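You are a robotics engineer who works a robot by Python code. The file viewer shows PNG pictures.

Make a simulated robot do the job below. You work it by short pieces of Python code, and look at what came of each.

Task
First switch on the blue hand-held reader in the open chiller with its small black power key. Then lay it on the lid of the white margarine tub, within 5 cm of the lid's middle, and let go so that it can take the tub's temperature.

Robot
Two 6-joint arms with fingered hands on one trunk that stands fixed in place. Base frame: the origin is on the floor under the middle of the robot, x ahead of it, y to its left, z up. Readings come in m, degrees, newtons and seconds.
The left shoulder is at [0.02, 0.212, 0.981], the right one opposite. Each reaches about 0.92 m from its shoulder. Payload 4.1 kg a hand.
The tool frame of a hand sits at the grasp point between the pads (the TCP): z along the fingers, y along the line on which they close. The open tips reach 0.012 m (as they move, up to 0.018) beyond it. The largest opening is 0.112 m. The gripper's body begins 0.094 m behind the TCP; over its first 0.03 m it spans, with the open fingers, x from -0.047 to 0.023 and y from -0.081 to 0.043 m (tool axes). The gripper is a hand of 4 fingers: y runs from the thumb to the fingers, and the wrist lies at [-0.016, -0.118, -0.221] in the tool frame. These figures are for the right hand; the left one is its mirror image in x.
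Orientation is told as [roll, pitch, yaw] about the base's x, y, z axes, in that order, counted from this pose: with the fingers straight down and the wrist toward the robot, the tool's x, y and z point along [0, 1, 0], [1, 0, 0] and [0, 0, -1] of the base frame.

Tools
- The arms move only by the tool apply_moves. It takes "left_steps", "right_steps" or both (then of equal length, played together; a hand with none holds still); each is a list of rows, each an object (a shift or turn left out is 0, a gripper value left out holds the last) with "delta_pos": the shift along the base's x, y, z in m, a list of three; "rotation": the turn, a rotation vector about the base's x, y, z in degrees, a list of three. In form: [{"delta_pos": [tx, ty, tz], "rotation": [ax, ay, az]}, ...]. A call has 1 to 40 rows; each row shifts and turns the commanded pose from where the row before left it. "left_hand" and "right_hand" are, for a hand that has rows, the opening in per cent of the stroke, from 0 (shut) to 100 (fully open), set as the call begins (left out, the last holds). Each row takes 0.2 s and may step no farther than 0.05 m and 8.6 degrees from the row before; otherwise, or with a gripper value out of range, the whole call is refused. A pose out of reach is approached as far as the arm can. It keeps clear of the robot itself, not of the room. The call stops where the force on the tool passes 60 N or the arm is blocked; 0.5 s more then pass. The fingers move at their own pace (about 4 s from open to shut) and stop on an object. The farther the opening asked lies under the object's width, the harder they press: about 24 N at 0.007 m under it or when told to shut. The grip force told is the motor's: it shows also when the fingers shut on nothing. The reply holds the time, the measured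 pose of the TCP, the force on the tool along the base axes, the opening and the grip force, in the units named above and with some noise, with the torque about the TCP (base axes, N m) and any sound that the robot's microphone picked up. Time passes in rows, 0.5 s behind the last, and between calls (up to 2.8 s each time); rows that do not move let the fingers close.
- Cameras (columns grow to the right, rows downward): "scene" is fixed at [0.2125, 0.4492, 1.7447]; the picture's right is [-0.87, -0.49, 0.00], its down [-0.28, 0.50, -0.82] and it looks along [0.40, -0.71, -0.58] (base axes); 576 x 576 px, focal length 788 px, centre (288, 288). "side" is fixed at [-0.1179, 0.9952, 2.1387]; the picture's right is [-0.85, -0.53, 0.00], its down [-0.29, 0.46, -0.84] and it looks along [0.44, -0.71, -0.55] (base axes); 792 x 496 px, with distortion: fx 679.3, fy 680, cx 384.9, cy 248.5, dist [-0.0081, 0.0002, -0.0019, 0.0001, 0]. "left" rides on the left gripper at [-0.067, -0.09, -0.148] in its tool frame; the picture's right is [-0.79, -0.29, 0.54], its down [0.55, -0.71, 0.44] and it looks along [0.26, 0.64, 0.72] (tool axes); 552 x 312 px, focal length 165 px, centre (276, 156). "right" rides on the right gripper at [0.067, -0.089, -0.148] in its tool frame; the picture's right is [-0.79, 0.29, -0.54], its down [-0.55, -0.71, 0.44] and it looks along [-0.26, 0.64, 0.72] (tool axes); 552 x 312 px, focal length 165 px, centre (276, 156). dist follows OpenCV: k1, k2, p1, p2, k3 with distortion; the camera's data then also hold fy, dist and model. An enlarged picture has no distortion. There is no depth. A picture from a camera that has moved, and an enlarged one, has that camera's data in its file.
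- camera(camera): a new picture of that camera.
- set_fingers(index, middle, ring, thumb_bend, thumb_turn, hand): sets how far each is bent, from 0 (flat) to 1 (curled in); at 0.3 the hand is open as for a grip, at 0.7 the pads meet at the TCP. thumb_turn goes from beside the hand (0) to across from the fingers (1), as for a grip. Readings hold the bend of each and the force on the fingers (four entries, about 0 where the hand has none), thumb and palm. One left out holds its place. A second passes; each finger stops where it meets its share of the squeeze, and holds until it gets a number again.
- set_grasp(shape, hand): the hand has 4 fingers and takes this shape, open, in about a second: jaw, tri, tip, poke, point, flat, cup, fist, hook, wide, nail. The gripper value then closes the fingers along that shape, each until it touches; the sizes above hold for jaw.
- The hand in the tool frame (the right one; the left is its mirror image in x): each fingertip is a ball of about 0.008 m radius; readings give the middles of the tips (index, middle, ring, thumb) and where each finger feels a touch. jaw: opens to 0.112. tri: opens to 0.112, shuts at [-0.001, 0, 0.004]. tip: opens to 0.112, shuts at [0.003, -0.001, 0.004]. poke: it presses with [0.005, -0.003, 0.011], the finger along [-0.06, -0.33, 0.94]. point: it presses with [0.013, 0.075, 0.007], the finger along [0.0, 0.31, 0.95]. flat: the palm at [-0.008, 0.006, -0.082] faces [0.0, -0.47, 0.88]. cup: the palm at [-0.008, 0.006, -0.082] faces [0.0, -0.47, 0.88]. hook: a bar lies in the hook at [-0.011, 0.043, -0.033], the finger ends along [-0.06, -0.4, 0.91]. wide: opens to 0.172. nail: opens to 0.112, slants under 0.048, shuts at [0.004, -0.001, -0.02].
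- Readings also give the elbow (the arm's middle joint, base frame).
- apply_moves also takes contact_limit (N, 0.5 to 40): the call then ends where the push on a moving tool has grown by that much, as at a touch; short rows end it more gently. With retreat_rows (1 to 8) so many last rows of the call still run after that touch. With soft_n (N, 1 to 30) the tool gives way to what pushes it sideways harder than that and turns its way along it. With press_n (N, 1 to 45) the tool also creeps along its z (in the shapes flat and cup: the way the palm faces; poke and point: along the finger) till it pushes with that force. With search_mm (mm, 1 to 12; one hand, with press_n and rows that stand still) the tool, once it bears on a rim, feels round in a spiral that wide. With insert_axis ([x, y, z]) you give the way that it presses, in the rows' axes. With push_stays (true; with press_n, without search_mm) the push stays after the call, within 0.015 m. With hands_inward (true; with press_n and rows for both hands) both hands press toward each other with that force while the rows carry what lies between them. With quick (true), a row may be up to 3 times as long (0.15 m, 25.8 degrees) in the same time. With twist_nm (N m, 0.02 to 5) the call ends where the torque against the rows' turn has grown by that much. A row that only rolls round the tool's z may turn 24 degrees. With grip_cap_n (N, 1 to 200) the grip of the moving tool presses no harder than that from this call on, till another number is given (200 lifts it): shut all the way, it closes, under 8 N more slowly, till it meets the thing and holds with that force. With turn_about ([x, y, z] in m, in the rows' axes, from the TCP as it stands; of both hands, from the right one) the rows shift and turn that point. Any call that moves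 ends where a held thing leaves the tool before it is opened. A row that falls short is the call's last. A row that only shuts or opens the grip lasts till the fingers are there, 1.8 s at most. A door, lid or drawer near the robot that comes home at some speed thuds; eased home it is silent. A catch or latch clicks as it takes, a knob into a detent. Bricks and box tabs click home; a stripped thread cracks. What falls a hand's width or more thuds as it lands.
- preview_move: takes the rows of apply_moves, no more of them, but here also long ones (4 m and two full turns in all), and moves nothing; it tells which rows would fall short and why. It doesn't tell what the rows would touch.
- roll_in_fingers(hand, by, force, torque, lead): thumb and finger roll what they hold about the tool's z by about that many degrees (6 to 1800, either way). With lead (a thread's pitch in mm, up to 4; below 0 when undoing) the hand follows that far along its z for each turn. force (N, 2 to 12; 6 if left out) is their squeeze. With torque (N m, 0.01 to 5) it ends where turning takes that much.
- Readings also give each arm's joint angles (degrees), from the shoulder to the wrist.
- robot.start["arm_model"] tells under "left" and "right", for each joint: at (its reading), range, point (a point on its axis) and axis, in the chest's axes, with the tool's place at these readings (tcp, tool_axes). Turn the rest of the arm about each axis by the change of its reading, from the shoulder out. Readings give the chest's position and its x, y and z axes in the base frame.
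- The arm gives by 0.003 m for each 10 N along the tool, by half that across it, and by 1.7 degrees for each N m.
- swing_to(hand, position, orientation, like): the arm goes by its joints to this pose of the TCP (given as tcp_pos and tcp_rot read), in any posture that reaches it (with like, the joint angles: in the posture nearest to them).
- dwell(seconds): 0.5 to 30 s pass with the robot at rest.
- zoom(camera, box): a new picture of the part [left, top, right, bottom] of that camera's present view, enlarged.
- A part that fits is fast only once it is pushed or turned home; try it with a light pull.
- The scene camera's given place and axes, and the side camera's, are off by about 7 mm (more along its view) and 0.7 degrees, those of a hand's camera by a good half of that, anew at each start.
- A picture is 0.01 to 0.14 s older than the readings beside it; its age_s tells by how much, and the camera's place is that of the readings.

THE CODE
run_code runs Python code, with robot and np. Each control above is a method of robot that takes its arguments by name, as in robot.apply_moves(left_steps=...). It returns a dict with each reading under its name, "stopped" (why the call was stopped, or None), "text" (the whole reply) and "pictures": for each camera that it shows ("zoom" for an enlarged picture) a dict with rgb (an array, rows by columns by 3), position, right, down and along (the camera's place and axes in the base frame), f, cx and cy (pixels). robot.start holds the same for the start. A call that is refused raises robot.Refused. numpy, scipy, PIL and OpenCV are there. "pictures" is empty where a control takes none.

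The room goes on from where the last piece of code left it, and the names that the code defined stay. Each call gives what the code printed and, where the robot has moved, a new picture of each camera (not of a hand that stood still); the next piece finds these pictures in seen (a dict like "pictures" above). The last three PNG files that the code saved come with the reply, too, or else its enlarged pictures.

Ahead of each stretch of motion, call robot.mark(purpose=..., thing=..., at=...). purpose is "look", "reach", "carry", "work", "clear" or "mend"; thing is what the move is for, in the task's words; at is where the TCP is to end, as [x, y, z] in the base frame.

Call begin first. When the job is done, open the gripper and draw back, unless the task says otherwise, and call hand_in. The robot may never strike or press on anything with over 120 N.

Request:
begin()

```text
The code runs in /workdir/runs/start0.
t: 0.0
left_tcp_pos: [0.3069, 0.0987, 1.3474]
left_tcp_rot: [-0.1, -0.1, -5.6]
left_wrist_force: [-0.3, 0.7, 0.0]
left_ft_torque: [-0.02, 0.03, -0.04]
left_width: 0.1117
left_finger_force: 0.0
left_shape: jaw
left_bend: [0.3, 0.3, 0.3, 0.3, 0.97]
left_finger forces: [0.1, 0.1, 0.1, 0.0, 0.0, 0.1]
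left_fingertips: [[-0.0116, 0.0637, 0.0041], [0.011, 0.0634, 0.0035], [0.0335, 0.0642, -0.0005], [-0.0005, -0.0641, 0.002]]
left_joint angles: [-67.3, 7.0, 0.0, 65.4, -40.6, 101.8, 44.2]
left_elbow: [0.0515, 0.2628, 1.3489]
right_tcp_pos: [0.3341, -0.2045, 1.3471]
right_tcp_rot: [0.0, 0.1, -5.6]
right_wrist_force: [-0.5, -0.3, -0.8]
right_ft_torque: [0.02, 0.01, 0.03]
right_width: 0.1116
right_finger_force: 0.2
right_shape: jaw
right_bend: [0.3, 0.3, 0.3, 0.3, 0.97]
right_finger forces: [0.0, 0.1, 0.0, 0.1, 0.0, 0.0]
right_fingertips: [[0.0118, 0.0629, 0.004], [-0.0109, 0.0641, 0.0039], [-0.0341, 0.0644, -0.0002], [-0.0007, -0.0642, 0.0018]]
right_joint angles: [-55.4, 2.0, 0.0, 65.5, -44.1, 102.4, 40.3]
right_elbow: [0.0481, -0.3016, 1.3408]
chest position: [0.001, -0.0005, 0.9797]
chest axes: [[1.0, 0.0, 0.0], [0.0, 1.0, 0.0], [0.0, 0.0, 1.0]]
at 0 s; pictures: scene, right, left, side
```

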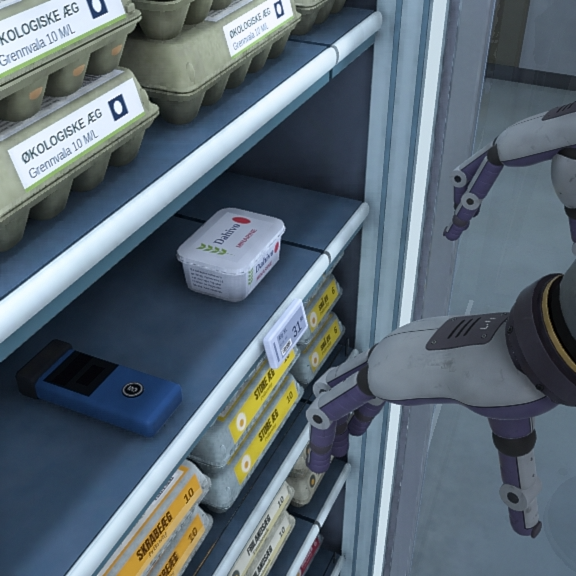

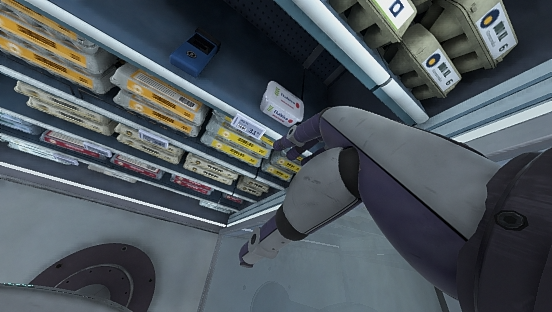

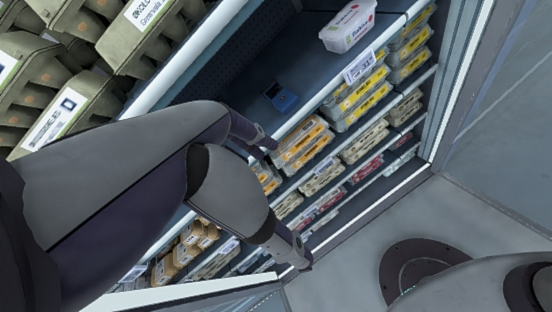

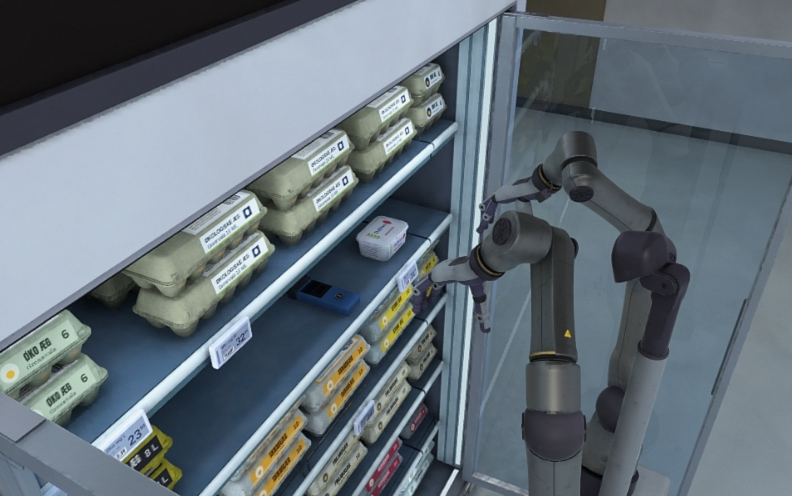

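```python
import numpy as np, json
from PIL import Image
print(robot.start.keys())
for k,p in robot.start['pictures'].items():
    print(k,{a:(b if a!='rgb' else b.shape) for a,b in p.items()})
print(robot.start['arm_model'])
z1=robot.zoom(camera='scene',box=[0,300,200,480])
z2=robot.zoom(camera='scene',box=[160,180,320,340])
z3=robot.zoom(camera='side',box=[280,200,440,330])
for z in (z1,z2,z3):
    p=z['pictures']['zoom'];print({a:(b if a!='rgb' else b.shape) for a,b in p.items()})
```

```text
dict_keys(['stopped', 'text', 't', 'left_tcp_pos', 'left_tcp_rot', 'left_wrist_force', 'left_ft_torque', 'left_width', 'left_finger_force', 'left_shape', 'left_bend', 'left_finger forces', 'left_fingertips', 'left_joint angles', 'left_elbow', 'right_tcp_pos', 'right_tcp_rot', 'right_wrist_force', 'right_ft_torque', 'right_width', 'right_finger_force', 'right_shape', 'right_bend', 'right_finger forces', 'right_fingertips', 'right_joint angles', 'right_elbow', 'chest position', 'chest axes', 'pictures', 'arm_model'])
scene {'position': array([0.2125, 0.4492, 1.7447]), 'right': array([-0.8704, -0.4924,  0.    ]), 'down': array([-0.284 ,  0.502 , -0.8169]), 'along': array([ 0.4023, -0.711 , -0.5767]), 'f': 787.9, 'cx': 288.0, 'cy': 288.0, 'age_s': 0.104, 'rgb': (576, 576, 3)}
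right {'position': array([ 0.2522, -0.1299,  1.4968]), 'right': array([ 0.2083, -0.8168,  0.5381]), 'down': array([-0.7605, -0.4813, -0.436 ]), 'along': array([ 0.615 , -0.3184, -0.7214]), 'f': 164.8, 'cx': 276.0, 'cy': 156.0, 'age_s': 0.09, 'rgb': (312, 552, 3)}
left {'position': array([0.2096, 0.0401, 1.4951]), 'right': array([-0.361 , -0.7627, -0.5367]), 'down': array([-0.6542,  0.6172, -0.4372]), 'along': array([ 0.6647,  0.1933, -0.7217]), 'f': 164.8, 'cx': 276.0, 'cy': 156.0, 'age_s': 0.099, 'rgb': (312, 552, 3)}
side {'position': array([-0.1179,  0.9952,  2.1387]), 'right': array([-0.8477, -0.5304,  0.    ]), 'down': array([-0.2896,  0.4628, -0.8378]), 'along': array([ 0.4444, -0.7103, -0.5459]), 'f': 679.3, 'cx': 384.9, 'cy': 248.5, 'fy': 680.0, 'dist': array([-0.0081,  0.0002, -0.0019,  0.0001,  0.    ]), 'model': 'radial', 'age_s': 0.109, 'rgb': (496, 792, 3)}
{'left': {'at': [-67.29, 7.03, 0.0, 65.37, -40.61, 101.81, 44.24], 'range': [[-129.0, 129.0], [-84.0, 118.0], [0.0, 0.0], [2.0, 147.0], [-164.0, 164.0], [-115.0, 115.0], [-172.0, 172.0]], 'point': [[0.02, 0.1566, -0.1514], [0.02, 0.2119, 0.0], [0.0253, 0.2381, 0.1084], [0.0515, 0.2664, 0.3687], [0.0803, 0.2229, 0.4503], [0.1897, 0.1262, 0.5884], [0.2316, 0.1221, 0.5325]], 'axis': [[0.0, 0.3429, 0.9394], [0.9225, 0.3627, -0.1324], [0.0, 0.0, 0.0], [0.9225, 0.3627, -0.1324], [-0.368, 0.7223, -0.5856], [0.6244, 0.6586, 0.42], [-0.5991, 0.0587, 0.7985]], 'slides': [False, False, False, False, False, False, False], 'tcp': [0.3057, 0.0982, 0.3671], 'tool_axes': [[0.0976, 0.9952, 0.0001], [0.9952, -0.0976, 0.0002], [0.0002, 0.0001, -1.0]]}, 'right': {'at': [-55.37, 2.0, 0.0, 65.48, -44.09, 102.43, 40.27], 'range': [[-129.0, 129.0], [-84.0, 118.0], [0.0, 0.0], [2.0, 147.0], [-164.0, 164.0], [-115.0, 115.0], [-172.0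, 172.0]], 'point': [[0.02, -0.1566, -0.1514], [0.02, -0.2119, 0.0], [0.0222, -0.2472, 0.1059], [0.048, -0.3009, 0.3622], [0.0873, -0.2708, 0.4455], [0.215, -0.2102, 0.5883], [0.2569, -0.2143, 0.5324]], 'axis': [[0.0, 0.3429, -0.9394], [-0.8229, 0.5338, 0.1948], [0.0, 0.0, 0.0], [-0.8229, 0.5338, 0.1948], [0.5249, 0.5828, 0.6203], [-0.4396, 0.8097, -0.3887], [0.5988, -0.0584, -0.7988]], 'slides': [False, False, False, False, False, False, False], 'tcp': [0.3342, -0.2052, 0.3669], 'tool_axes': [[0.0973, 0.9953, 0.0003], [0.9953, -0.0973, -0.0002], [-0.0002, 0.0003, -1.0]]}}
{'position': array([0.2125, 0.4492, 1.7447]), 'right': array([-0.8704, -0.4924,  0.    ]), 'down': array([-0.284 ,  0.502 , -0.8169]), 'along': array([ 0.4023, -0.711 , -0.5767]), 'f': 2269.1, 'cx': 829.4, 'cy': -5.8, 'age_s': 0.104, 'rgb': (576, 576, 3)}
{'position': array([0.2125, 0.4492, 1.7447]), 'right': array([-0.8704, -0.4924,  0.    ]), 'down': array([-0.284 ,  0.502 , -0.8169]), 'along': array([ 0.4023, -0.711 , -0.5767]), 'f': 2836.4, 'cx': 460.8, 'cy': 388.8, 'age_s': 0.104, 'rgb': (576, 576, 3)}
{'position': array([-0.1179,  0.9952,  2.1387]), 'right': array([-0.8477, -0.5304,  0.    ]), 'down': array([-0.2896,  0.4628, -0.8378]), 'along': array([ 0.4444, -0.7103, -0.5459]), 'f': 2603.9, 'cx': 491.4, 'cy': 185.5, 'age_s': 0.109, 'rgb': (498, 792, 3)}
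at 0 s; pictures: 002_zoom.png, 003_zoom.png, 004_zoom.png
```

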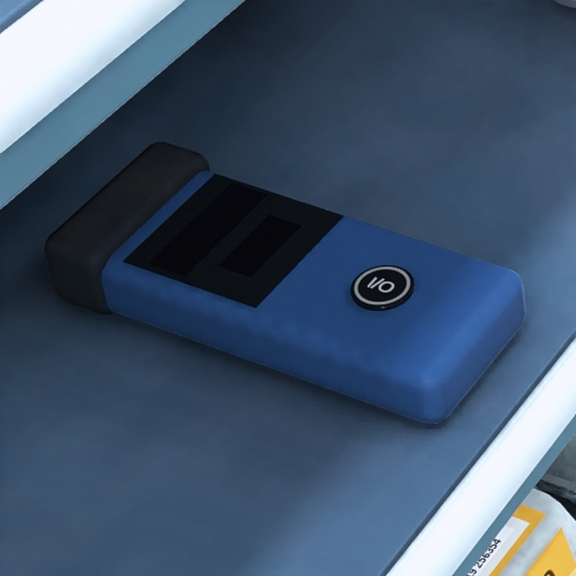

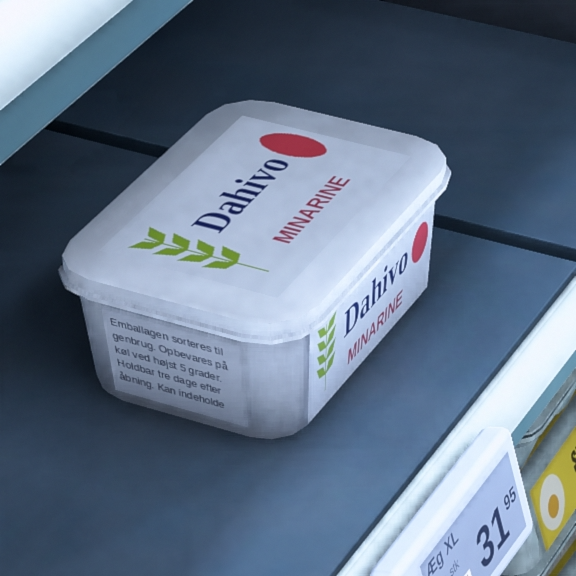

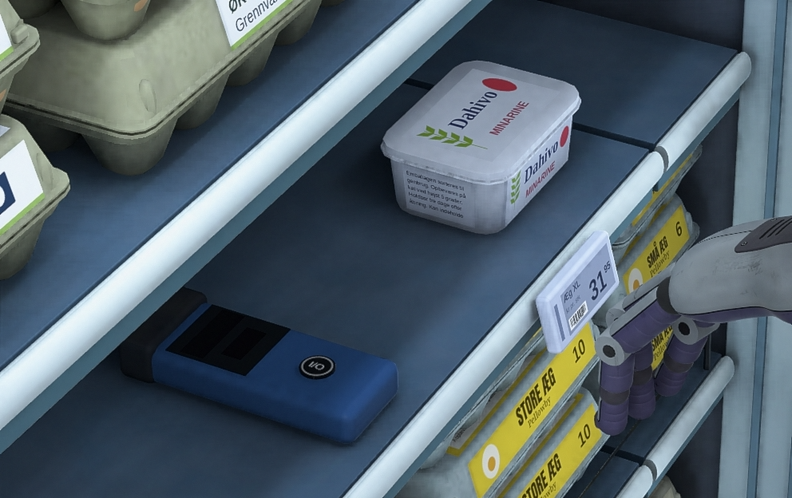

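```python
Z={'s_reader':z1['pictures']['zoom'],'s_tub':z2['pictures']['zoom'],'side':z3['pictures']['zoom']}
def zoom(cam,box,name):
    p=robot.zoom(camera=cam,box=box)['pictures']['zoom'];Z[name]=p
    print(name,{a:(b if a!='rgb' else b.shape) for a,b in p.items()})
    return p
zoom('right',[155,15,245,85],'r_reader')
zoom('right',[235,70,325,140],'r_tub')
zoom('left',[235,65,325,125],'l_reader')
```

```text
r_reader {'position': array([ 0.2522, -0.1299,  1.4968]), 'right': array([ 0.2083, -0.8168,  0.5381]), 'down': array([-0.7605, -0.4813, -0.436 ]), 'along': array([ 0.615 , -0.3184, -0.7214]), 'f': 734.5, 'cx': 614.7, 'cy': 628.5, 'age_s': 0.09, 'rgb': (312, 552, 3)}
r_tub {'position': array([ 0.2522, -0.1299,  1.4968]), 'right': array([ 0.2083, -0.8168,  0.5381]), 'down': array([-0.7605, -0.4813, -0.436 ]), 'along': array([ 0.615 , -0.3184, -0.7214]), 'f': 734.5, 'cx': 258.2, 'cy': 383.3, 'age_s': 0.09, 'rgb': (312, 552, 3)}
l_reader {'position': array([0.2096, 0.0401, 1.4951]), 'right': array([-0.361 , -0.7627, -0.5367]), 'down': array([-0.6542,  0.6172, -0.4372]), 'along': array([ 0.6647,  0.1933, -0.7217]), 'f': 856.9, 'cx': 255.2, 'cy': 473.2, 'age_s': 0.099, 'rgb': (312, 552, 3)}
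at 0 s; pictures: 005_zoom.png, 006_zoom.png, 007_zoom.png
```

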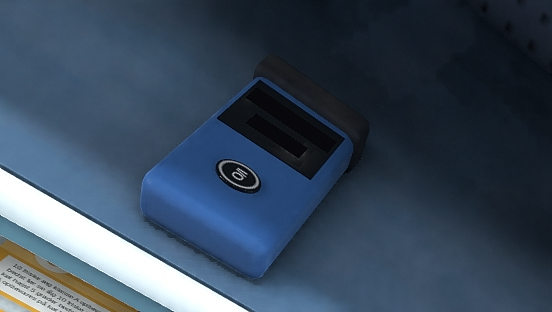

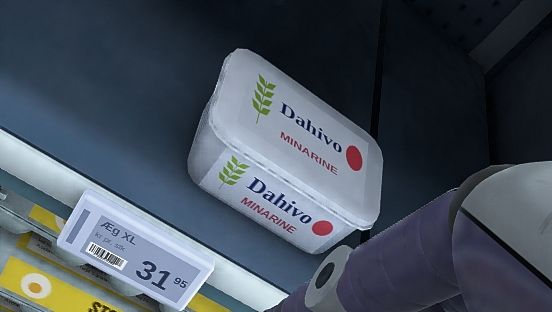

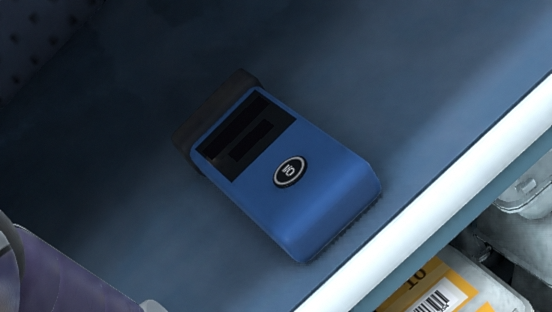

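```python
zoom('left',[305,0,395,65],'l_tub')
S=robot.start['pictures']
def ray(p,u,v):
    d=p['along']+p['right']*(u-p['cx'])/p['f']+p['down']*(v-p['cy'])/p.get('fy',p['f'])
    return np.array(p['position']),d/np.linalg.norm(d)
def proj(p,X):
    d=np.array(X)-p['position'];z=d@p['along']
    return np.array([p['cx']+p['f']*(d@p['right'])/z,p['cy']+p.get('fy',p['f'])*(d@p['down'])/z])
def tri(obs):
    A=np.zeros((3,3));b=np.zeros(3);R=[]
    for p,u,v in obs:
        o,d=ray(p,u,v);M=np.eye(3)-np.outer(d,d);A+=M;b+=M@o;R.append((o,M))
    X=np.linalg.solve(A,b)
    return X.round(4),[round(float(np.linalg.norm(M@(X-o)))*1000,1) for o,M in R]
def onz(p,u,v,z):
    o,d=ray(p,u,v);return (o+d*(z-o[2])/d[2]).round(4)
print('key',tri([(Z['s_reader'],382,286),(Z['side'],316,366),(Z['r_reader'],238,175),(Z['l_reader'],289.5,171)]))
print('disp near-left',tri([(Z['s_reader'],256,308),(Z['side'],245,376),(Z['r_reader'],217,118),(Z['l_reader'],231.5,183)]))
print('disp near-right',tri([(Z['s_reader'],343,215),(Z['side'],291,329),(Z['r_reader'],309.5,181),(Z['l_reader'],297,119)]))
print('disp far-left',tri([(Z['s_reader'],123,261),(Z['side'],167,350),(Z['r_reader'],259,80.5),(Z['l_reader'],195,149)]))
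print('disp far-right',tri([(Z['s_reader'],215,174),(Z['side'],213,305),(Z['r_reader'],345,138),(Z['l_reader'],256,89)]))
print('red dot',tri([(Z['s_tub'],293,145),(Z['side'],499,85),(Z['r_tub'],354,158.5)]))
```

```text
l_tub {'position': array([0.2096, 0.0401, 1.4951]), 'right': array([-0.361 , -0.7627, -0.5367]), 'down': array([-0.6542,  0.6172, -0.4372]), 'along': array([ 0.6647,  0.1933, -0.7217]), 'f': 791.0, 'cx': -79.2, 'cy': 748.8, 'age_s': 0.099, 'rgb': (312, 552, 3)}
key (array([0.6219, 0.019 , 1.2193]), [8.2, 6.8, 2.5, 4.6])
disp near-left (array([0.6529, 0.0474, 1.2183]), [8.4, 7.2, 2.6, 4.6])
disp near-right (array([ 0.6564, -0.0035,  1.2187]), [8.8, 7.1, 2.0, 4.6])
disp far-left (array([0.7068, 0.0523, 1.2191]), [9.2, 7.6, 2.0, 5.1])
disp far-right (array([0.711 , 0.0014, 1.2193]), [9.1, 7.3, 2.5, 5.4])
red dot (array([ 0.6726, -0.2632,  1.2494]), [8.2, 7.8, 1.2])
at 0 s; pictures: 008_zoom.png
```

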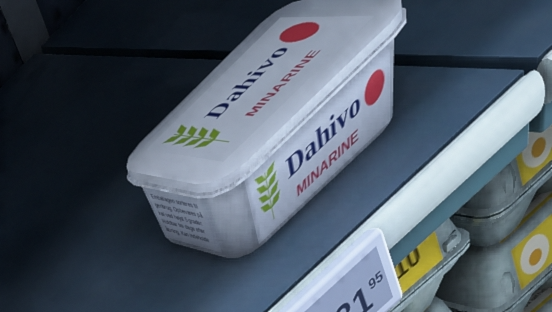

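```python
zoom('scene',[280,0,400,120],'s_up')
zoom('scene',[260,180,400,380],'s_lo')
zoom('side',[390,100,530,300],'d_end')
```

```text
s_up {'position': array([0.2125, 0.4492, 1.7447]), 'right': array([-0.8704, -0.4924,  0.    ]), 'down': array([-0.284 ,  0.502 , -0.8169]), 'along': array([ 0.4023, -0.711 , -0.5767]), 'f': 3781.9, 'cx': 38.4, 'cy': 1382.4, 'age_s': 0.104, 'rgb': (576, 576, 3)}
s_lo {'position': array([0.2125, 0.4492, 1.7447]), 'right': array([-0.8704, -0.4924,  0.    ]), 'down': array([-0.284 ,  0.502 , -0.8169]), 'along': array([ 0.4023, -0.711 , -0.5767]), 'f': 2269.1, 'cx': 167.0, 'cy': 311.0, 'age_s': 0.104, 'rgb': (576, 576, 3)}
d_end {'position': array([-0.1179,  0.9952,  2.1387]), 'right': array([-0.8477, -0.5304,  0.    ]), 'down': array([-0.2896,  0.4628, -0.8378]), 'along': array([ 0.4444, -0.7103, -0.5459]), 'f': 1693.9, 'cx': 208.5, 'cy': 369.5, 'age_s': 0.109, 'rgb': (498, 792, 3)}
at 0 s; pictures: 009_zoom.png, 010_zoom.png, 011_zoom.png
```

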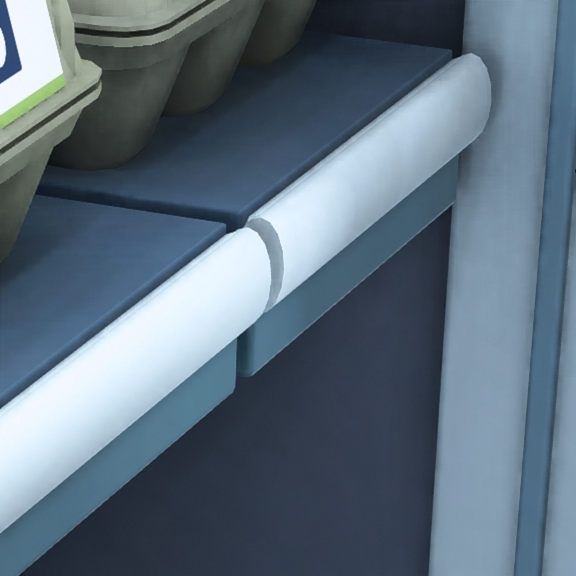

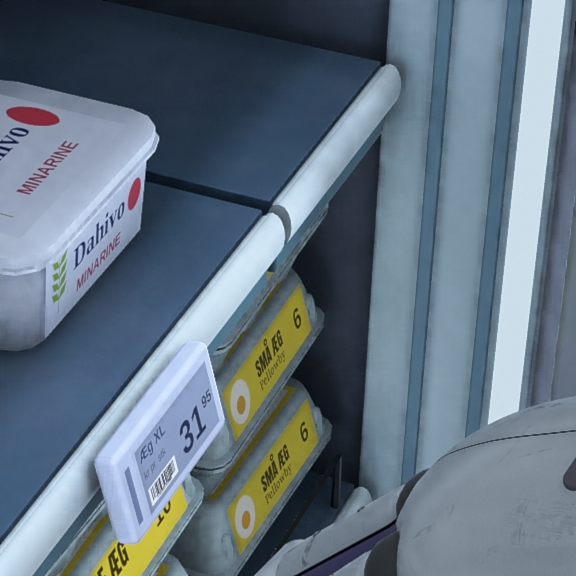

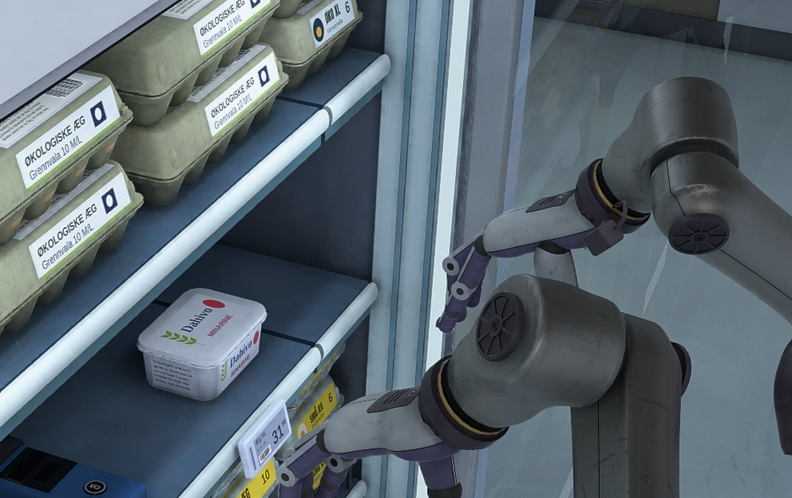

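```python
zoom('right',[270,0,470,140],'r_up')
zoom('left',[330,0,490,110],'l_end')
zoom('left',[100,0,320,130],'l_up')
```

```text
r_up {'position': array([ 0.2522, -0.1299,  1.4968]), 'right': array([ 0.2083, -0.8168,  0.5381]), 'down': array([-0.7605, -0.4813, -0.436 ]), 'along': array([ 0.615 , -0.3184, -0.7214]), 'f': 367.3, 'cx': 66.5, 'cy': 347.7, 'age_s': 0.09, 'rgb': (312, 552, 3)}
l_end {'position': array([0.2096, 0.0401, 1.4951]), 'right': array([-0.361 , -0.7627, -0.5367]), 'down': array([-0.6542,  0.6172, -0.4372]), 'along': array([ 0.6647,  0.1933, -0.7217]), 'f': 467.4, 'cx': -104.1, 'cy': 442.5, 'age_s': 0.099, 'rgb': (312, 552, 3)}
l_up {'position': array([0.2096, 0.0401, 1.4951]), 'right': array([-0.361 , -0.7627, -0.5367]), 'down': array([-0.6542,  0.6172, -0.4372]), 'along': array([ 0.6647,  0.1933, -0.7217]), 'f': 395.5, 'cx': 434.4, 'cy': 374.4, 'age_s': 0.099, 'rgb': (312, 552, 3)}
at 0 s; pictures: 012_zoom.png, 013_zoom.png, 014_zoom.png
```

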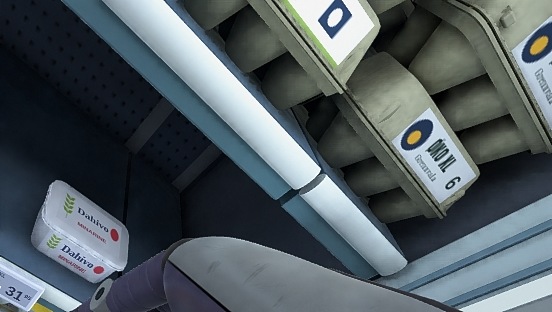

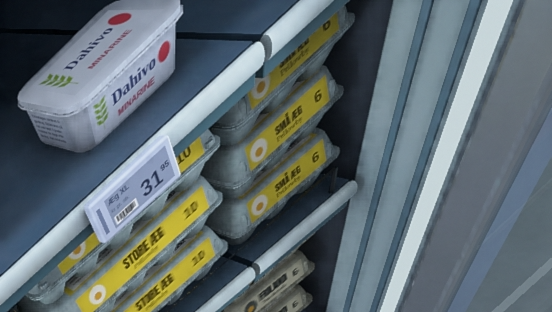

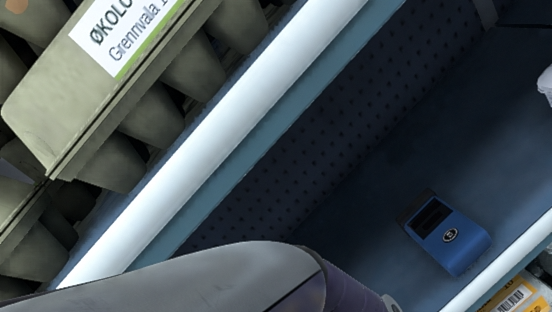

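```python
from scipy.spatial.transform import Rotation as Rot
from PIL import ImageDraw
R0=np.array([[0,1,0],[1,0,0],[0,0,-1.]]).T
def Rtool(rpy): return Rot.from_euler('xyz',rpy,degrees=True).as_matrix()@R0
st=robot.start
tips={}
for h in ('left','right'):
    R=Rtool(st[h+'_tcp_rot']);tips[h]=[np.array(st[h+'_tcp_pos'])+R@np.array(t) for t in st[h+'_fingertips']]
def show(p,pts,name,scale=1,r=3):
    im=Image.fromarray(np.array(p['rgb']).astype(np.uint8));im=im.resize((im.width*scale,im.height*scale),Image.LANCZOS);d=ImageDraw.Draw(im)
    for X in pts:
        u,v=proj(p,X)*scale;d.ellipse([u-r,v-r,u+r,v+r],outline=(255,0,0))
    im.save(name)
p=zoom('scene',[290,330,560,560],'s_lh');show(p,tips['left'],'a.png',1,20)
p=zoom('scene',[420,150,520,250],'s_rh');show(p,tips['right'],'b.png',1,45)
p=zoom('side',[400,190,520,345],'d_h');show(p,tips['right']+tips['left'],'c.png',1,14)
```

```text
s_lh {'position': array([0.2125, 0.4492, 1.7447]), 'right': array([-0.8704, -0.4924,  0.    ]), 'down': array([-0.284 ,  0.502 , -0.8169]), 'along': array([ 0.4023, -0.711 , -0.5767]), 'f': 1680.8, 'cx': -4.3, 'cy': -38.4, 'age_s': 0.104, 'rgb': (576, 576, 3)}
s_rh {'position': array([0.2125, 0.4492, 1.7447]), 'right': array([-0.8704, -0.4924,  0.    ]), 'down': array([-0.284 ,  0.502 , -0.8169]), 'along': array([ 0.4023, -0.711 , -0.5767]), 'f': 4538.3, 'cx': -760.3, 'cy': 794.9, 'age_s': 0.104, 'rgb': (576, 576, 3)}
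d_h {'position': array([-0.1179,  0.9952,  2.1387]), 'right': array([-0.8477, -0.5304,  0.    ]), 'down': array([-0.2896,  0.4628, -0.8378]), 'along': array([ 0.4444, -0.7103, -0.5459]), 'f': 2183.2, 'cx': 154.4, 'cy': 187.6, 'age_s': 0.109, 'rgb': (498, 792, 3)}
at 0 s; pictures: a.png, b.png, c.png
```

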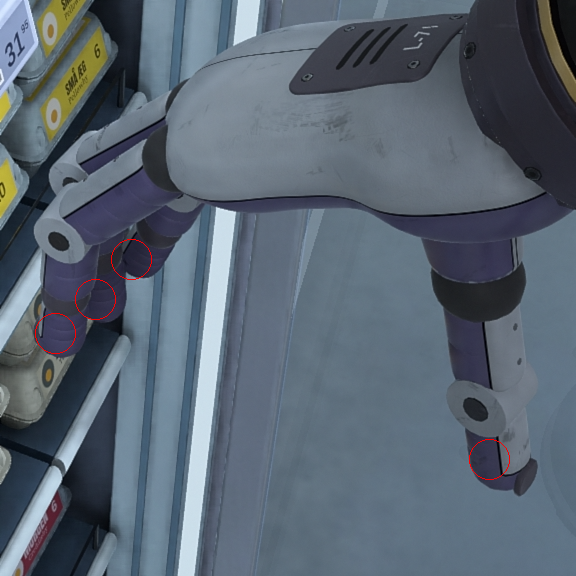

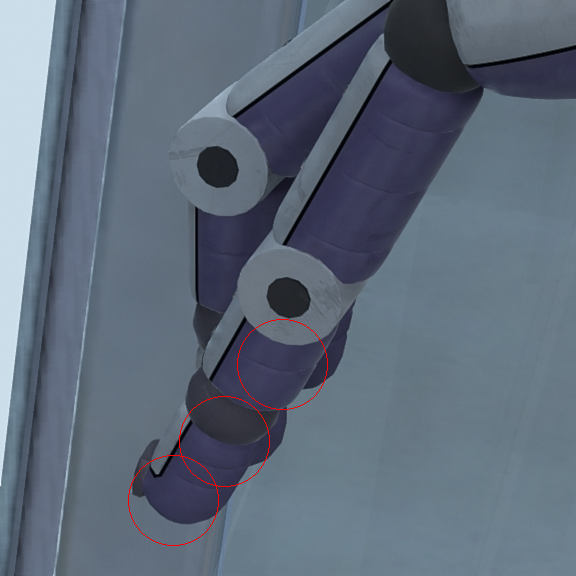

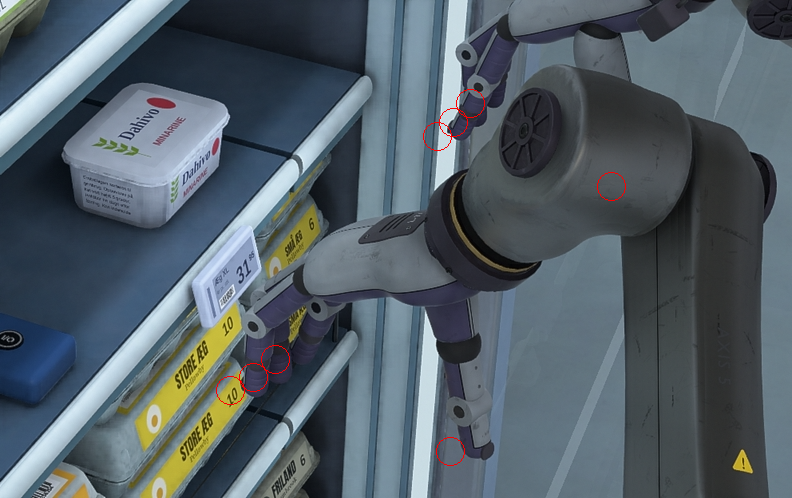

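```python
from scipy.optimize import least_squares
camof=lambda n:{'s':'scene','d':'side','r':'right','l':'left'}[n[0]] if n!='side' else 'side'
F={
'key':[('s_reader',382,286),('side',316,366),('r_reader',238,175),('l_reader',289.5,171)],
'dnl':[('s_reader',256,308),('side',245,376),('r_reader',217,118),('l_reader',231.5,183)],
'dnr':[('s_reader',343,215),('side',291,329),('r_reader',309.5,181),('l_reader',297,119)],
'dfl':[('s_reader',123,261),('side',167,350),('r_reader',259,80.5),('l_reader',195,149)],
'dfr':[('s_reader',215,174),('side',213,305),('r_reader',345,138),('l_reader',256,89)],
'red':[('s_tub',293,145),('side',499,85),('r_tub',354,158.5),('l_tub',299.5,32)],
'red2':[('s_tub',420,242),('side',565,136),('r_tub',322.5,228),('l_tub',374.5,87.5)],
'stem':[('s_tub',269,270),('side',487,149),('r_tub',256,124),('l_tub',229,141)],
'upjoint_bot':[('s_up',235,390),('d_end',321,147),('r_up',277,200)],
'upjoint_top':[('s_up',225,224),('r_up',323,166)],
'lojoint':[('s_lo',263,211),('side',650,150),('l_tub',524,70)],
'egg6':[('d_end',318,33),('r_up',414,138)],
}
K=[(tips['left'][2],'s_lh',60,338),(tips['left'][1],'s_lh',106,303),(tips['left'][0],'s_lh',145,260),(tips['left'][3],'s_lh',493,468),(tips['right'][0],'s_rh',182,485),
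(tips['right'][0],'d_h',461,128),(tips['left'][2],'d_h',255,386),(tips['left'][3],'d_h',478,448)]
cams=['scene','side','right','left']
def corr(p,c):
    q=dict(p);Rm=Rot.from_rotvec(c[3:]).as_matrix()
    B=np.array([p['right'],p['down'],p['along']]).T
    q['position']=p['position']+B@c[:3];B2=B@Rm
    q['right'],q['down'],q['along']=B2.T
    return q
names=[n for n in F if n!='upjoint_top']
def res(x):
    C={c:x[6*i:6*i+6] for i,c in enumerate(cams)};r=[]
    for c in cams:
        s=1 if c in('scene','side') else .55
        r+=list(C[c][:3]/(np.array([.004,.004,.007])*s))+list(C[c][3:]/(np.radians(.45)*s))
    for j,n in enumerate(names):
        X=x[24+3*j:27+3*j]
        for z,u,v in F[n]: r+=list((proj(corr(Z[z],C[camof(z)]),X)-[u,v])/1.2)
    for X,z,u,v in K:
        p=Z[z];dist=np.linalg.norm(X-p['position'])
        r+=list((proj(corr(p,C[camof(z)]),X)-[u,v])/(p['f']*.002/dist))
    return np.array(r)
x0=np.concatenate([np.zeros(24)]+[tri([(Z[z],u,v) for z,u,v in F[n]])[0] for n in names])
sol=least_squares(res,x0,loss='soft_l1');x=sol.x
C={c:x[6*i:6*i+6] for i,c in enumerate(cams)}
for c in cams: print(c,(C[c][:3]*1000).round(1),np.degrees(C[c][3:]).round(2))
cov=np.linalg.inv(sol.jac.T@sol.jac);sd=np.sqrt(np.diag(cov))
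P={}
for j,n in enumerate(names): P[n]=x[24+3*j:27+3*j];print(n,P[n].round(4),(sd[24+3*j:27+3*j]*1000).round(1))
print(np.abs(res(x)).max(),res(x)[24:].round(1))
ZC={n:corr(p,C[camof(n)]) for n,p in Z.items()}
```

```text
scene [-1.4 -2.3  5.7] [-0.26  0.03  0.26]
side [-2.1 -0.2  1.5] [-0.08 -0.5   0.45]
right [0.8 0.5 2.4] [-0.04  0.11 -0.03]
left [-3.3  0.7  5.5] [-0.23 -0.2  -0.22]
key [0.6316 0.0212 1.2136] [2.5 2.3 2.9]
dnl [0.6627 0.0498 1.2128] [2.7 2.3 3. ]
dnr [ 0.6671 -0.0017  1.2127] [2.7 2.5 3. ]
dfl [0.7176 0.0547 1.2135] [3.1 2.4 3.2]
dfr [0.722  0.0033 1.2134] [3.1 2.5 3.1]
red [ 0.6872 -0.2702  1.2392] [3.1 3.5 3.1]
red2 [ 0.6371 -0.2716  1.214 ] [2.9 3.5 3.1]
stem [ 0.6512 -0.1982  1.2396] [2.7 3.  2.9]
upjoint_bot [ 0.599  -0.3285  1.4163] [2.7 3.7 2.4]
lojoint [ 0.6012 -0.3247  1.1862] [3.2 4.4 3.6]
egg6 [ 0.6339 -0.3812  1.507 ] [3.5 4.  2.3]
1.4842407365753765 [-0.3 -0.   0.8  0.3  0.2  0.1 -0.4 -0.  -0.4 -0.3  0.3 -0.1 -0.6  0.5
  0.1 -0.2  0.2  0.7 -0.1  0.1  0.7 -0.7  0.  -0.3  0.4  0.  -0.8 -0.1
  0.1 -0.4  0.4  0.2  0.  -0.3 -0.2 -0.4 -0.5  0.7 -0.3  0.3 -0.2  0.1
  0.6  0.1  0.4 -0.1 -0.1  0.   0.1 -0.1 -0.3  0.4 -0.3  0.2 -0.1 -0.3
 -0.2  0.2  0.6 -0.3  0.5 -0.4  0.1  0.3  0.1  0.  -0.3 -0.9 -0.6  0.1
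  0.1 -0.1 -0.2  0.1  0.  -0.  -0.1  0.1  0.1  0.   0.2 -0.2 -0.7 -0.2
 -1.3  0.1  1.1 -0.8  0.2  0.2 -0.3  1.2 -0.1  0.3 -0.5 -0.4]
at 0 s; pictures: none, as the robot has not moved
```

```python
zs=1.186
print('reader bottom corners scene',[onz(ZC['s_reader'],u,v,zs) for u,v in [(438,425),(525,320),(108,313),(60,297)]])
print('reader top scene',[onz(ZC['s_reader'],u,v,1.211) for u,v in [(430,383),(520,272),(107,263),(207,170),(48,243),(160,143)]])
print('r',[onz(ZC['r_reader'],u,v,zs) for u,v in [(142,218),(258,282),(352,170)]])
print('l',[onz(ZC['l_reader'],u,v,zs) for u,v in [(302,265),(383,192)]])
print('tub lid scene',[onz(ZC['s_tub'],u,v,1.2395) for u,v in [(240,115),(406,154),(106,255),(282,299)]])
print('tub lid outline',[onz(ZC['s_tub'],u,v,1.238) for u,v in [(64,255),(80,275),(285,320),(330,300),(445,160),(430,140),(255,100),(215,110)]])
print('tub bottom',[onz(ZC['s_tub'],u,v,zs) for u,v in [(110,397),(260,438),(305,428),(428,285)]],[onz(ZC['l_tub'],u,v,zs) for u,v in [(170,240),(230,258),(252,252),(392,122)]])
print('shelf edge scene',[onz(ZC['s_reader'],u,v,zs) for u,v in [(385,574),(575,337)]],[onz(ZC['s_lo'],u,v,zs) for u,v in [(0,540),(263,211),(381,62)]])
print('shelf edge l',[onz(ZC['l_reader'],u,v,zs) for u,v in [(288,311),(550,58)]])
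print('shelf edge r',[onz(ZC['r_reader'],u,v,zs) for u,v in [(0,165),(255,310)]])
def onx(p,u,v,x):
    o,d=ray(p,u,v);return (o+d*(x-o[0])/d[0]).round(4)
def line2(a,b):
    # a,b: (pic,(u,v),(u,v)) -> 3D line
    pl=[]
    for p,p1,p2 in (a,b):
        o,d1=ray(p,*p1);_,d2=ray(p,*p2);n=np.cross(d1,d2);n/=np.linalg.norm(n);pl.append((n,n@o))
    out=[]
    for y in (0.1,-0.3):
        out.append(np.linalg.solve(np.array([pl[0][0],pl[1][0],[0,1,0]]),[pl[0][1],pl[1][1],y]).round(4))
    return out
print('upper bottom edge',line2((ZC['s_up'],(20,575),(452,205)),(ZC['r_up'],(63,0),(277,200))))
print('upper bottom edge',line2((ZC['s_reader'],(0,207),(245,0)),(ZC['l_up'],(172,255),(404,0))))
print('lower edge',line2((ZC['s_reader'],(385,574),(575,337)),(ZC['r_reader'],(0,165),(255,310))))
print('upper rail low',line2((ZC['s_up'],(0,533),(268,310)),(ZC['r_up'],(103,0),(296,189))))
print('upper rail top',line2((ZC['s_up'],(0,408),(228,233)),(ZC['r_up'],(160,0),(320,168))))
print('low rail low',line2((ZC['s_reader'],(460,575),(575,425)),(ZC['r_reader'],(0,213),(165,311))))
print('tag',tri([(ZC['s_lo'],195,342),(ZC['r_tub'],214,263),(ZC['l_tub'],380,229)]),tri([(ZC['s_lo'],97,460),(ZC['r_tub'],87,190)]))
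```

```text
reader bottom corners scene [array([0.5941, 0.0438, 1.186 ]), array([ 0.5981, -0.0116,  1.186 ]), array([0.7292, 0.0574, 1.186 ]), array([0.7501, 0.0596, 1.186 ])]
reader top scene [array([0.5908, 0.0481, 1.211 ]), array([ 0.5964, -0.0097,  1.211 ]), array([0.7244, 0.0563, 1.211 ]), array([7.284e-01, 1.100e-03, 1.211e+00]), array([0.75  , 0.0587, 1.211 ]), array([ 0.7543, -0.0022,  1.211 ])]
r [array([0.5934, 0.0462, 1.186 ]), array([ 0.6007, -0.0109,  1.186 ]), array([ 7.427e-01, -4.000e-04,  1.186e+00])]
l [array([0.5962, 0.0477, 1.186 ]), array([ 0.5987, -0.0104,  1.186 ])]
tub lid scene [array([ 0.7145, -0.2785,  1.2395]), array([ 0.6495, -0.2837,  1.2395]), array([ 0.703 , -0.1802,  1.2395]), array([ 0.6387, -0.1862,  1.2395])]
tub lid outline [array([ 0.7166, -0.1754,  1.238 ]), array([ 0.705 , -0.1681,  1.238 ]), array([ 0.6326, -0.1783,  1.238 ]), array([ 0.6261, -0.1951,  1.238 ]), array([ 0.6369, -0.2889,  1.238 ]), array([ 0.6483, -0.2982,  1.238 ]), array([ 0.7171, -0.2923,  1.238 ]), array([ 0.7257, -0.2793,  1.238 ])]
tub bottom [array([ 0.7024, -0.1745,  1.186 ]), array([ 0.6455, -0.1795,  1.186 ]), array([ 0.6355, -0.1915,  1.186 ]), array([ 0.6427, -0.2861,  1.186 ])] [array([ 0.7037, -0.1755,  1.186 ]), array([ 0.6466, -0.1791,  1.186 ]), array([ 0.6369, -0.1871,  1.186 ]), array([ 0.6425, -0.2833,  1.186 ])]
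shelf edge scene [array([0.5698, 0.1027, 1.186 ]), array([ 0.5779, -0.0131,  1.186 ])] [array([ 0.5837, -0.0785,  1.186 ]), array([ 0.6014, -0.3249,  1.186 ]), array([ 0.6127, -0.4751,  1.186 ])]
shelf edge l [array([0.574 , 0.0687, 1.186 ]), array([ 0.5933, -0.1155,  1.186 ])]
shelf edge r [array([0.5708, 0.0981, 1.186 ]), array([ 0.5809, -0.0196,  1.186 ])]
upper bottom edge [array([0.5655, 0.1   , 1.4195]), array([ 0.5962, -0.3   ,  1.417 ])]
upper bottom edge [array([0.5657, 0.1   , 1.4193]), array([ 0.5913, -0.3   ,  1.419 ])]
lower edge [array([0.5692, 0.1   , 1.1874]), array([ 0.5893, -0.3   ,  1.2004])]
upper rail low [array([0.5625, 0.1   , 1.435 ]), array([ 0.5931, -0.3   ,  1.4332])]
upper rail top [array([0.5721, 0.1   , 1.4542]), array([ 0.5996, -0.3   ,  1.4536])]
low rail low [array([0.5547, 0.1   , 1.1749]), array([ 0.6087, -0.3   ,  1.1278])]
tag (array([ 0.5772, -0.2184,  1.1897]), [0.7, 1.7, 2.2]) (array([ 0.5741, -0.1329,  1.1892]), [0.0, 0.0])
at 0 s; pictures: none, as the robot has not moved
```

```python
AM=st['arm_model'];chest=np.array([0,0,0.98])
def fk(q,h='right'):
    m=AM[h];R=np.eye(3);t=np.zeros(3);pts=[];axs=[]
    for i in range(7):
        p=np.array(m['point'][i]);a=np.array(m['axis'][i])
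        pts.append(R@p+t+chest);axs.append(R@a)
        if np.linalg.norm(a)>0:
            Ri=Rot.from_rotvec(a/np.linalg.norm(a)*np.radians(q[i]-m['at'][i])).as_matrix()
            t=R@(p-Ri@p)+t;R=R@Ri
    return R@np.array(m['tcp'])+t+chest,R@np.array(m['tool_axes']).T,np.array(pts),np.array(axs)
idx=[0,1,3,4,5,6]
def ik(pos,R,q0,h='right'):
    def f(v):
        q=np.zeros(7);q[idx]=v;p,Rr,_,_=fk(q,h)
        return np.r_[(p-pos)*5,Rot.from_matrix(Rr@R.T).as_rotvec()]
    rg=np.array(AM[h]['range'])[idx]
    s=least_squares(f,np.array(q0)[idx],bounds=(rg[:,0],rg[:,1]));q=np.zeros(7);q[idx]=s.x
    return q,np.linalg.norm(s.fun)
def Rg(yaw,th):
    return Rot.from_euler('z',yaw,degrees=True).as_matrix()@Rot.from_euler('y',-th,degrees=True).as_matrix()@Rot.from_euler('z',90,degrees=True).as_matrix()@R0
nrm=np.array([np.cos(np.radians(4.2)),np.sin(np.radians(4.2)),0])
dep=lambda X:(np.array(X)-[0.5655,0.1,0])@nrm   # depth behind upper shelf's edge
def d_upper(X):
    d=dep(X);z=X[2]
    a=np.hypot(max(-d,0),max(1.417-z,0));b=np.hypot(d+0.002,z-1.445)-0.013
    return min(a,b)
q0=np.array(st['right_joint angles'])
for nm,pos,yaw,th in [('press',[.63,.024,1.228],5,45),('hover',[.63,.024,1.25],5,45),('grip',[.655,.023,1.208],5,45),('grip',[.665,.023,1.208],5,45),('lift',[.655,-.11,1.275],-8,45),('over',[.66,-.227,1.275],-18,45),('over',[.66,-.233,1.275],5,45)]:
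    q,e=ik(np.array(pos),Rg(yaw,th),q0);p,R,pts,ax=fk(q)
    print(nm,q.round(0),round(e,4),'elbow',pts[3].round(3),'wrist',pts[5].round(3),'clear wrist/flange',round(d_upper(pts[5]),3),round(d_upper(pts[6]),3),'ax6',ax[5].round(2))
p=zoom('side',[430,110,660,300],'d_arm');p=corr(p,C['side'])
_,_,pts,ax=fk(q0);_,_,ptl,_=fk(np.array(st['left_joint angles']),'left')
show(p,list(pts[3:])+list(ptl[3:]),'a.png',1,4)
print([p['f']/((X-p['position'])@p['along']) for X in (pts[5],ptl[5])])
sc=corr(S['side'],C['side'])
print('door',[onz(sc,u,v,z) for u,v,z in [(510,15,1.85),(792,50,1.85),(510,15,1.8),(792,50,1.8),(510,15,1.75),(792,50,1.75)]])
```

```text
press [-34.  39.   0.  40.   4.  61. -84.] 0.0 elbow [ 0.238 -0.167  1.281] wrist [ 0.496 -0.106  1.396] clear wrist/flange 0.083 0.076 ax6 [-0.56  0.75  0.35]
hover [-34.  44.   0.  25.   3.  70. -83.] 0.0 elbow [ 0.254 -0.145  1.264] wrist [ 0.496 -0.106  1.418] clear wrist/flange 0.074 0.059 ax6 [-0.58  0.74  0.33]
grip [-32.  43.   0.  34.   6.  62. -86.] 0.0 elbow [ 0.26  -0.158  1.261] wrist [ 0.521 -0.107  1.376] clear wrist/flange 0.072 0.083 ax6 [-0.54  0.75  0.38]
grip [-31.  48.   0.  25.   6.  67. -86.] 0.0 elbow [ 0.277 -0.144  1.243] wrist [ 0.531 -0.107  1.376] clear wrist/flange 0.064 0.081 ax6 [-0.54  0.75  0.38]
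lift [-26.  43.   0.  13.  -1.  78. -80.] 0.0102 elbow [ 0.273 -0.179  1.253] wrist [ 0.493 -0.207  1.441] clear wrist/flange 0.08 0.049 ax6 [-0.43  0.85  0.29]
over [-18.  40.   0.  14.  -3.  78. -80.] 0.0049 elbow [ 0.274 -0.227  1.255] wrist [ 0.485 -0.294  1.442] clear wrist/flange 0.095 0.056 ax6 [-0.27  0.92  0.29]
over [  -9.   40.    0.    9.   19.   88. -101.] 0.1395 elbow [ 0.284 -0.262  1.24 ] wrist [ 0.492 -0.354  1.416] clear wrist/flange 0.096 0.072 ax6 [-0.36  0.77  0.54]
d_arm {'position': array([-0.1179,  0.9952,  2.1387]), 'right': array([-0.8477, -0.5304,  0.    ]), 'down': array([-0.2896,  0.4628, -0.8378]), 'along': array([ 0.4444, -0.7103, -0.5459]), 'f': 1781.5, 'cx': -24.5, 'cy': 362.4, 'age_s': 0.109, 'rgb': (498, 792, 3)}
[np.float64(1359.4297233331777), np.float64(1677.7579026908193)]
door [array([ 0.3172, -0.0659,  1.85  ]), array([-0.0901, -0.0855,  1.85  ]), array([ 0.3923, -0.25  ,  1.8   ]), array([-0.0857, -0.2731,  1.8   ]), array([ 0.4674, -0.4342,  1.75  ]), array([-0.0814, -0.4607,  1.75  ])]
at 0 s; pictures: a.png
```

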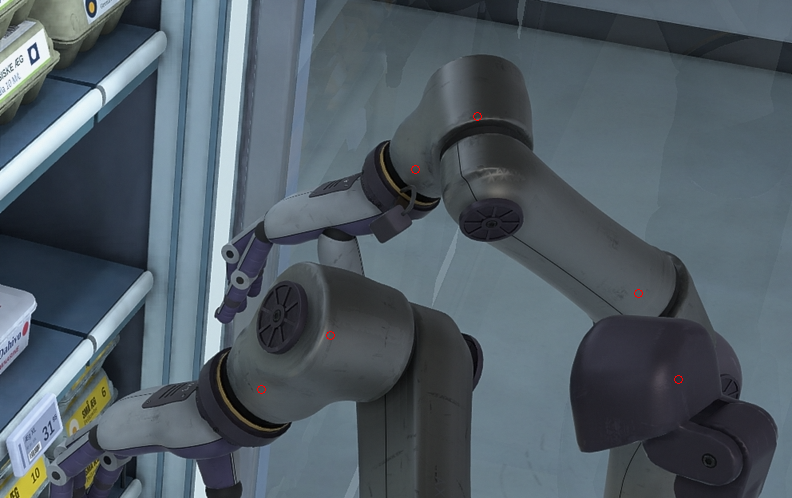

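```python
def cyl(c,a,r,l0,l1):
    a=a/np.linalg.norm(a);u=np.cross(a,[0,0,1.]);u/=np.linalg.norm(u);v=np.cross(a,u)
    return [c+a*l+r*(np.cos(t)*u+np.sin(t)*v) for l in np.linspace(l0,l1,7) for t in np.linspace(0,2*np.pi,24,endpoint=False)]
def clear(q):
    p,R,pts,ax=fk(q)
    A=cyl(pts[5],ax[5],.045,-.048,.10);B=cyl(pts[6],ax[6],.04,-.05,.035)
    return round(min(d_upper(X) for X in A),3),round(min(d_upper(X) for X in B),3)
for th in (48,50,53,56):
  for nm,pos,yaw in [('hover',[.63,.024,1.25],5),('grip',[.654,.023,1.208],5),('lift',[.635,-.11,1.278],-10),('over',[.654,-.224,1.272],-20),('over',[.655,-.22,1.272],-30)]:
    q,e=ik(np.array(pos),Rg(yaw,th),q0);p,R,pts,ax=fk(q)
    print(th,nm,yaw,q.round(0),round(e,4),clear(q))
# reader's thickness from silhouettes
p=zoom('scene',[100,360,196,456],'s_end');ZC['s_end']=corr(p,C['scene'])
p=zoom('scene',[5,325,101,421],'s_head');ZC['s_head']=corr(p,C['scene'])
```

```text
48 hover 5 [-35.  38.   0.  38.   3.  60. -84.] 0.0 (np.float64(0.026), np.float64(0.028))
48 grip 5 [-32.  39.   0.  43.   6.  54. -88.] 0.0 (np.float64(0.036), np.float64(0.043))
48 lift -10 [-28.  29.   0.  45.  -6.  58. -76.] 0.0 (np.float64(0.05), np.float64(0.022))
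48 over -20 [-19.  28.   0.  43.  -7.  59. -77.] 0.0 (np.float64(0.057), np.float64(0.02))
48 over -30 [-23.  26.   0.  52. -22.  51. -59.] 0.0 (np.float64(0.059), np.float64(0.02))
50 hover 5 [-35.  36.   0.  43.   3.  56. -86.] 0.0 (np.float64(0.034), np.float64(0.034))
50 grip 5 [-32.  38.   0.  48.   6.  50. -90.] 0.0 (np.float64(0.044), np.float64(0.05))
50 lift -10 [-29.  27.   0.  50.  -6.  54. -77.] 0.0 (np.float64(0.055), np.float64(0.027))
50 over -20 [-19.  25.   0.  48.  -8.  54. -77.] 0.0 (np.float64(0.062), np.float64(0.025))
50 over -30 [-23.  24.   0.  57. -24.  47. -58.] 0.0 (np.float64(0.064), np.float64(0.025))
53 hover 5 [-35.  33.   0.  50.   3.  49. -87.] 0.0 (np.float64(0.045), np.float64(0.041))
53 grip 5 [-32.  35.   0.  54.   6.  44. -92.] 0.0 (np.float64(0.056), np.float64(0.06))
53 lift -10 [-29.  24.   0.  57.  -8.  48. -77.] 0.0 (np.float64(0.064), np.float64(0.035))
53 over -20 [-19.  23.   0.  55.  -9.  48. -77.] 0.0 (np.float64(0.071), np.float64(0.032))
53 over -30 [-23.  22.   0.  64. -28.  41. -55.] 0.0 (np.float64(0.071), np.float64(0.032))
56 hover 5 [-35.  31.   0.  56.   3.  43. -89.] 0.0 (np.float64(0.057), np.float64(0.049))
56 grip 5 [-32.  33.   0.  59.   7.  38. -94.] 0.0 (np.float64(0.068), np.float64(0.07))
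56 lift -10 [-29.  22.   0.  62.  -9.  42. -77.] 0.0 (np.float64(0.073), np.float64(0.042))
56 over -20 [-20.  20.   0.  61. -11.  42. -78.] 0.0 (np.float64(0.079), np.float64(0.039))
56 over -30 [-23.  20.   0.  70. -33.  36. -52.] 0.0 (np.float64(0.077), np.float64(0.039))
s_end {'position': array([0.2125, 0.4492, 1.7447]), 'right': array([-0.8704, -0.4924,  0.    ]), 'down': array([-0.284 ,  0.502 , -0.8169]), 'along': array([ 0.4023, -0.711 , -0.5767]), 'f': 4727.4, 'cx': 1128.0, 'cy': -432.0, 'age_s': 0.104, 'rgb': (576, 576, 3)}
s_head {'position': array([0.2125, 0.4492, 1.7447]), 'right': array([-0.8704, -0.4924,  0.    ]), 'down': array([-0.284 ,  0.502 , -0.8169]), 'along': array([ 0.4023, -0.711 , -0.5767]), 'f': 4727.4, 'cx': 1698.0, 'cy': -222.0, 'age_s': 0.104, 'rgb': (576, 576, 3)}
at 0 s; pictures: 019_zoom.png, 020_zoom.png
```

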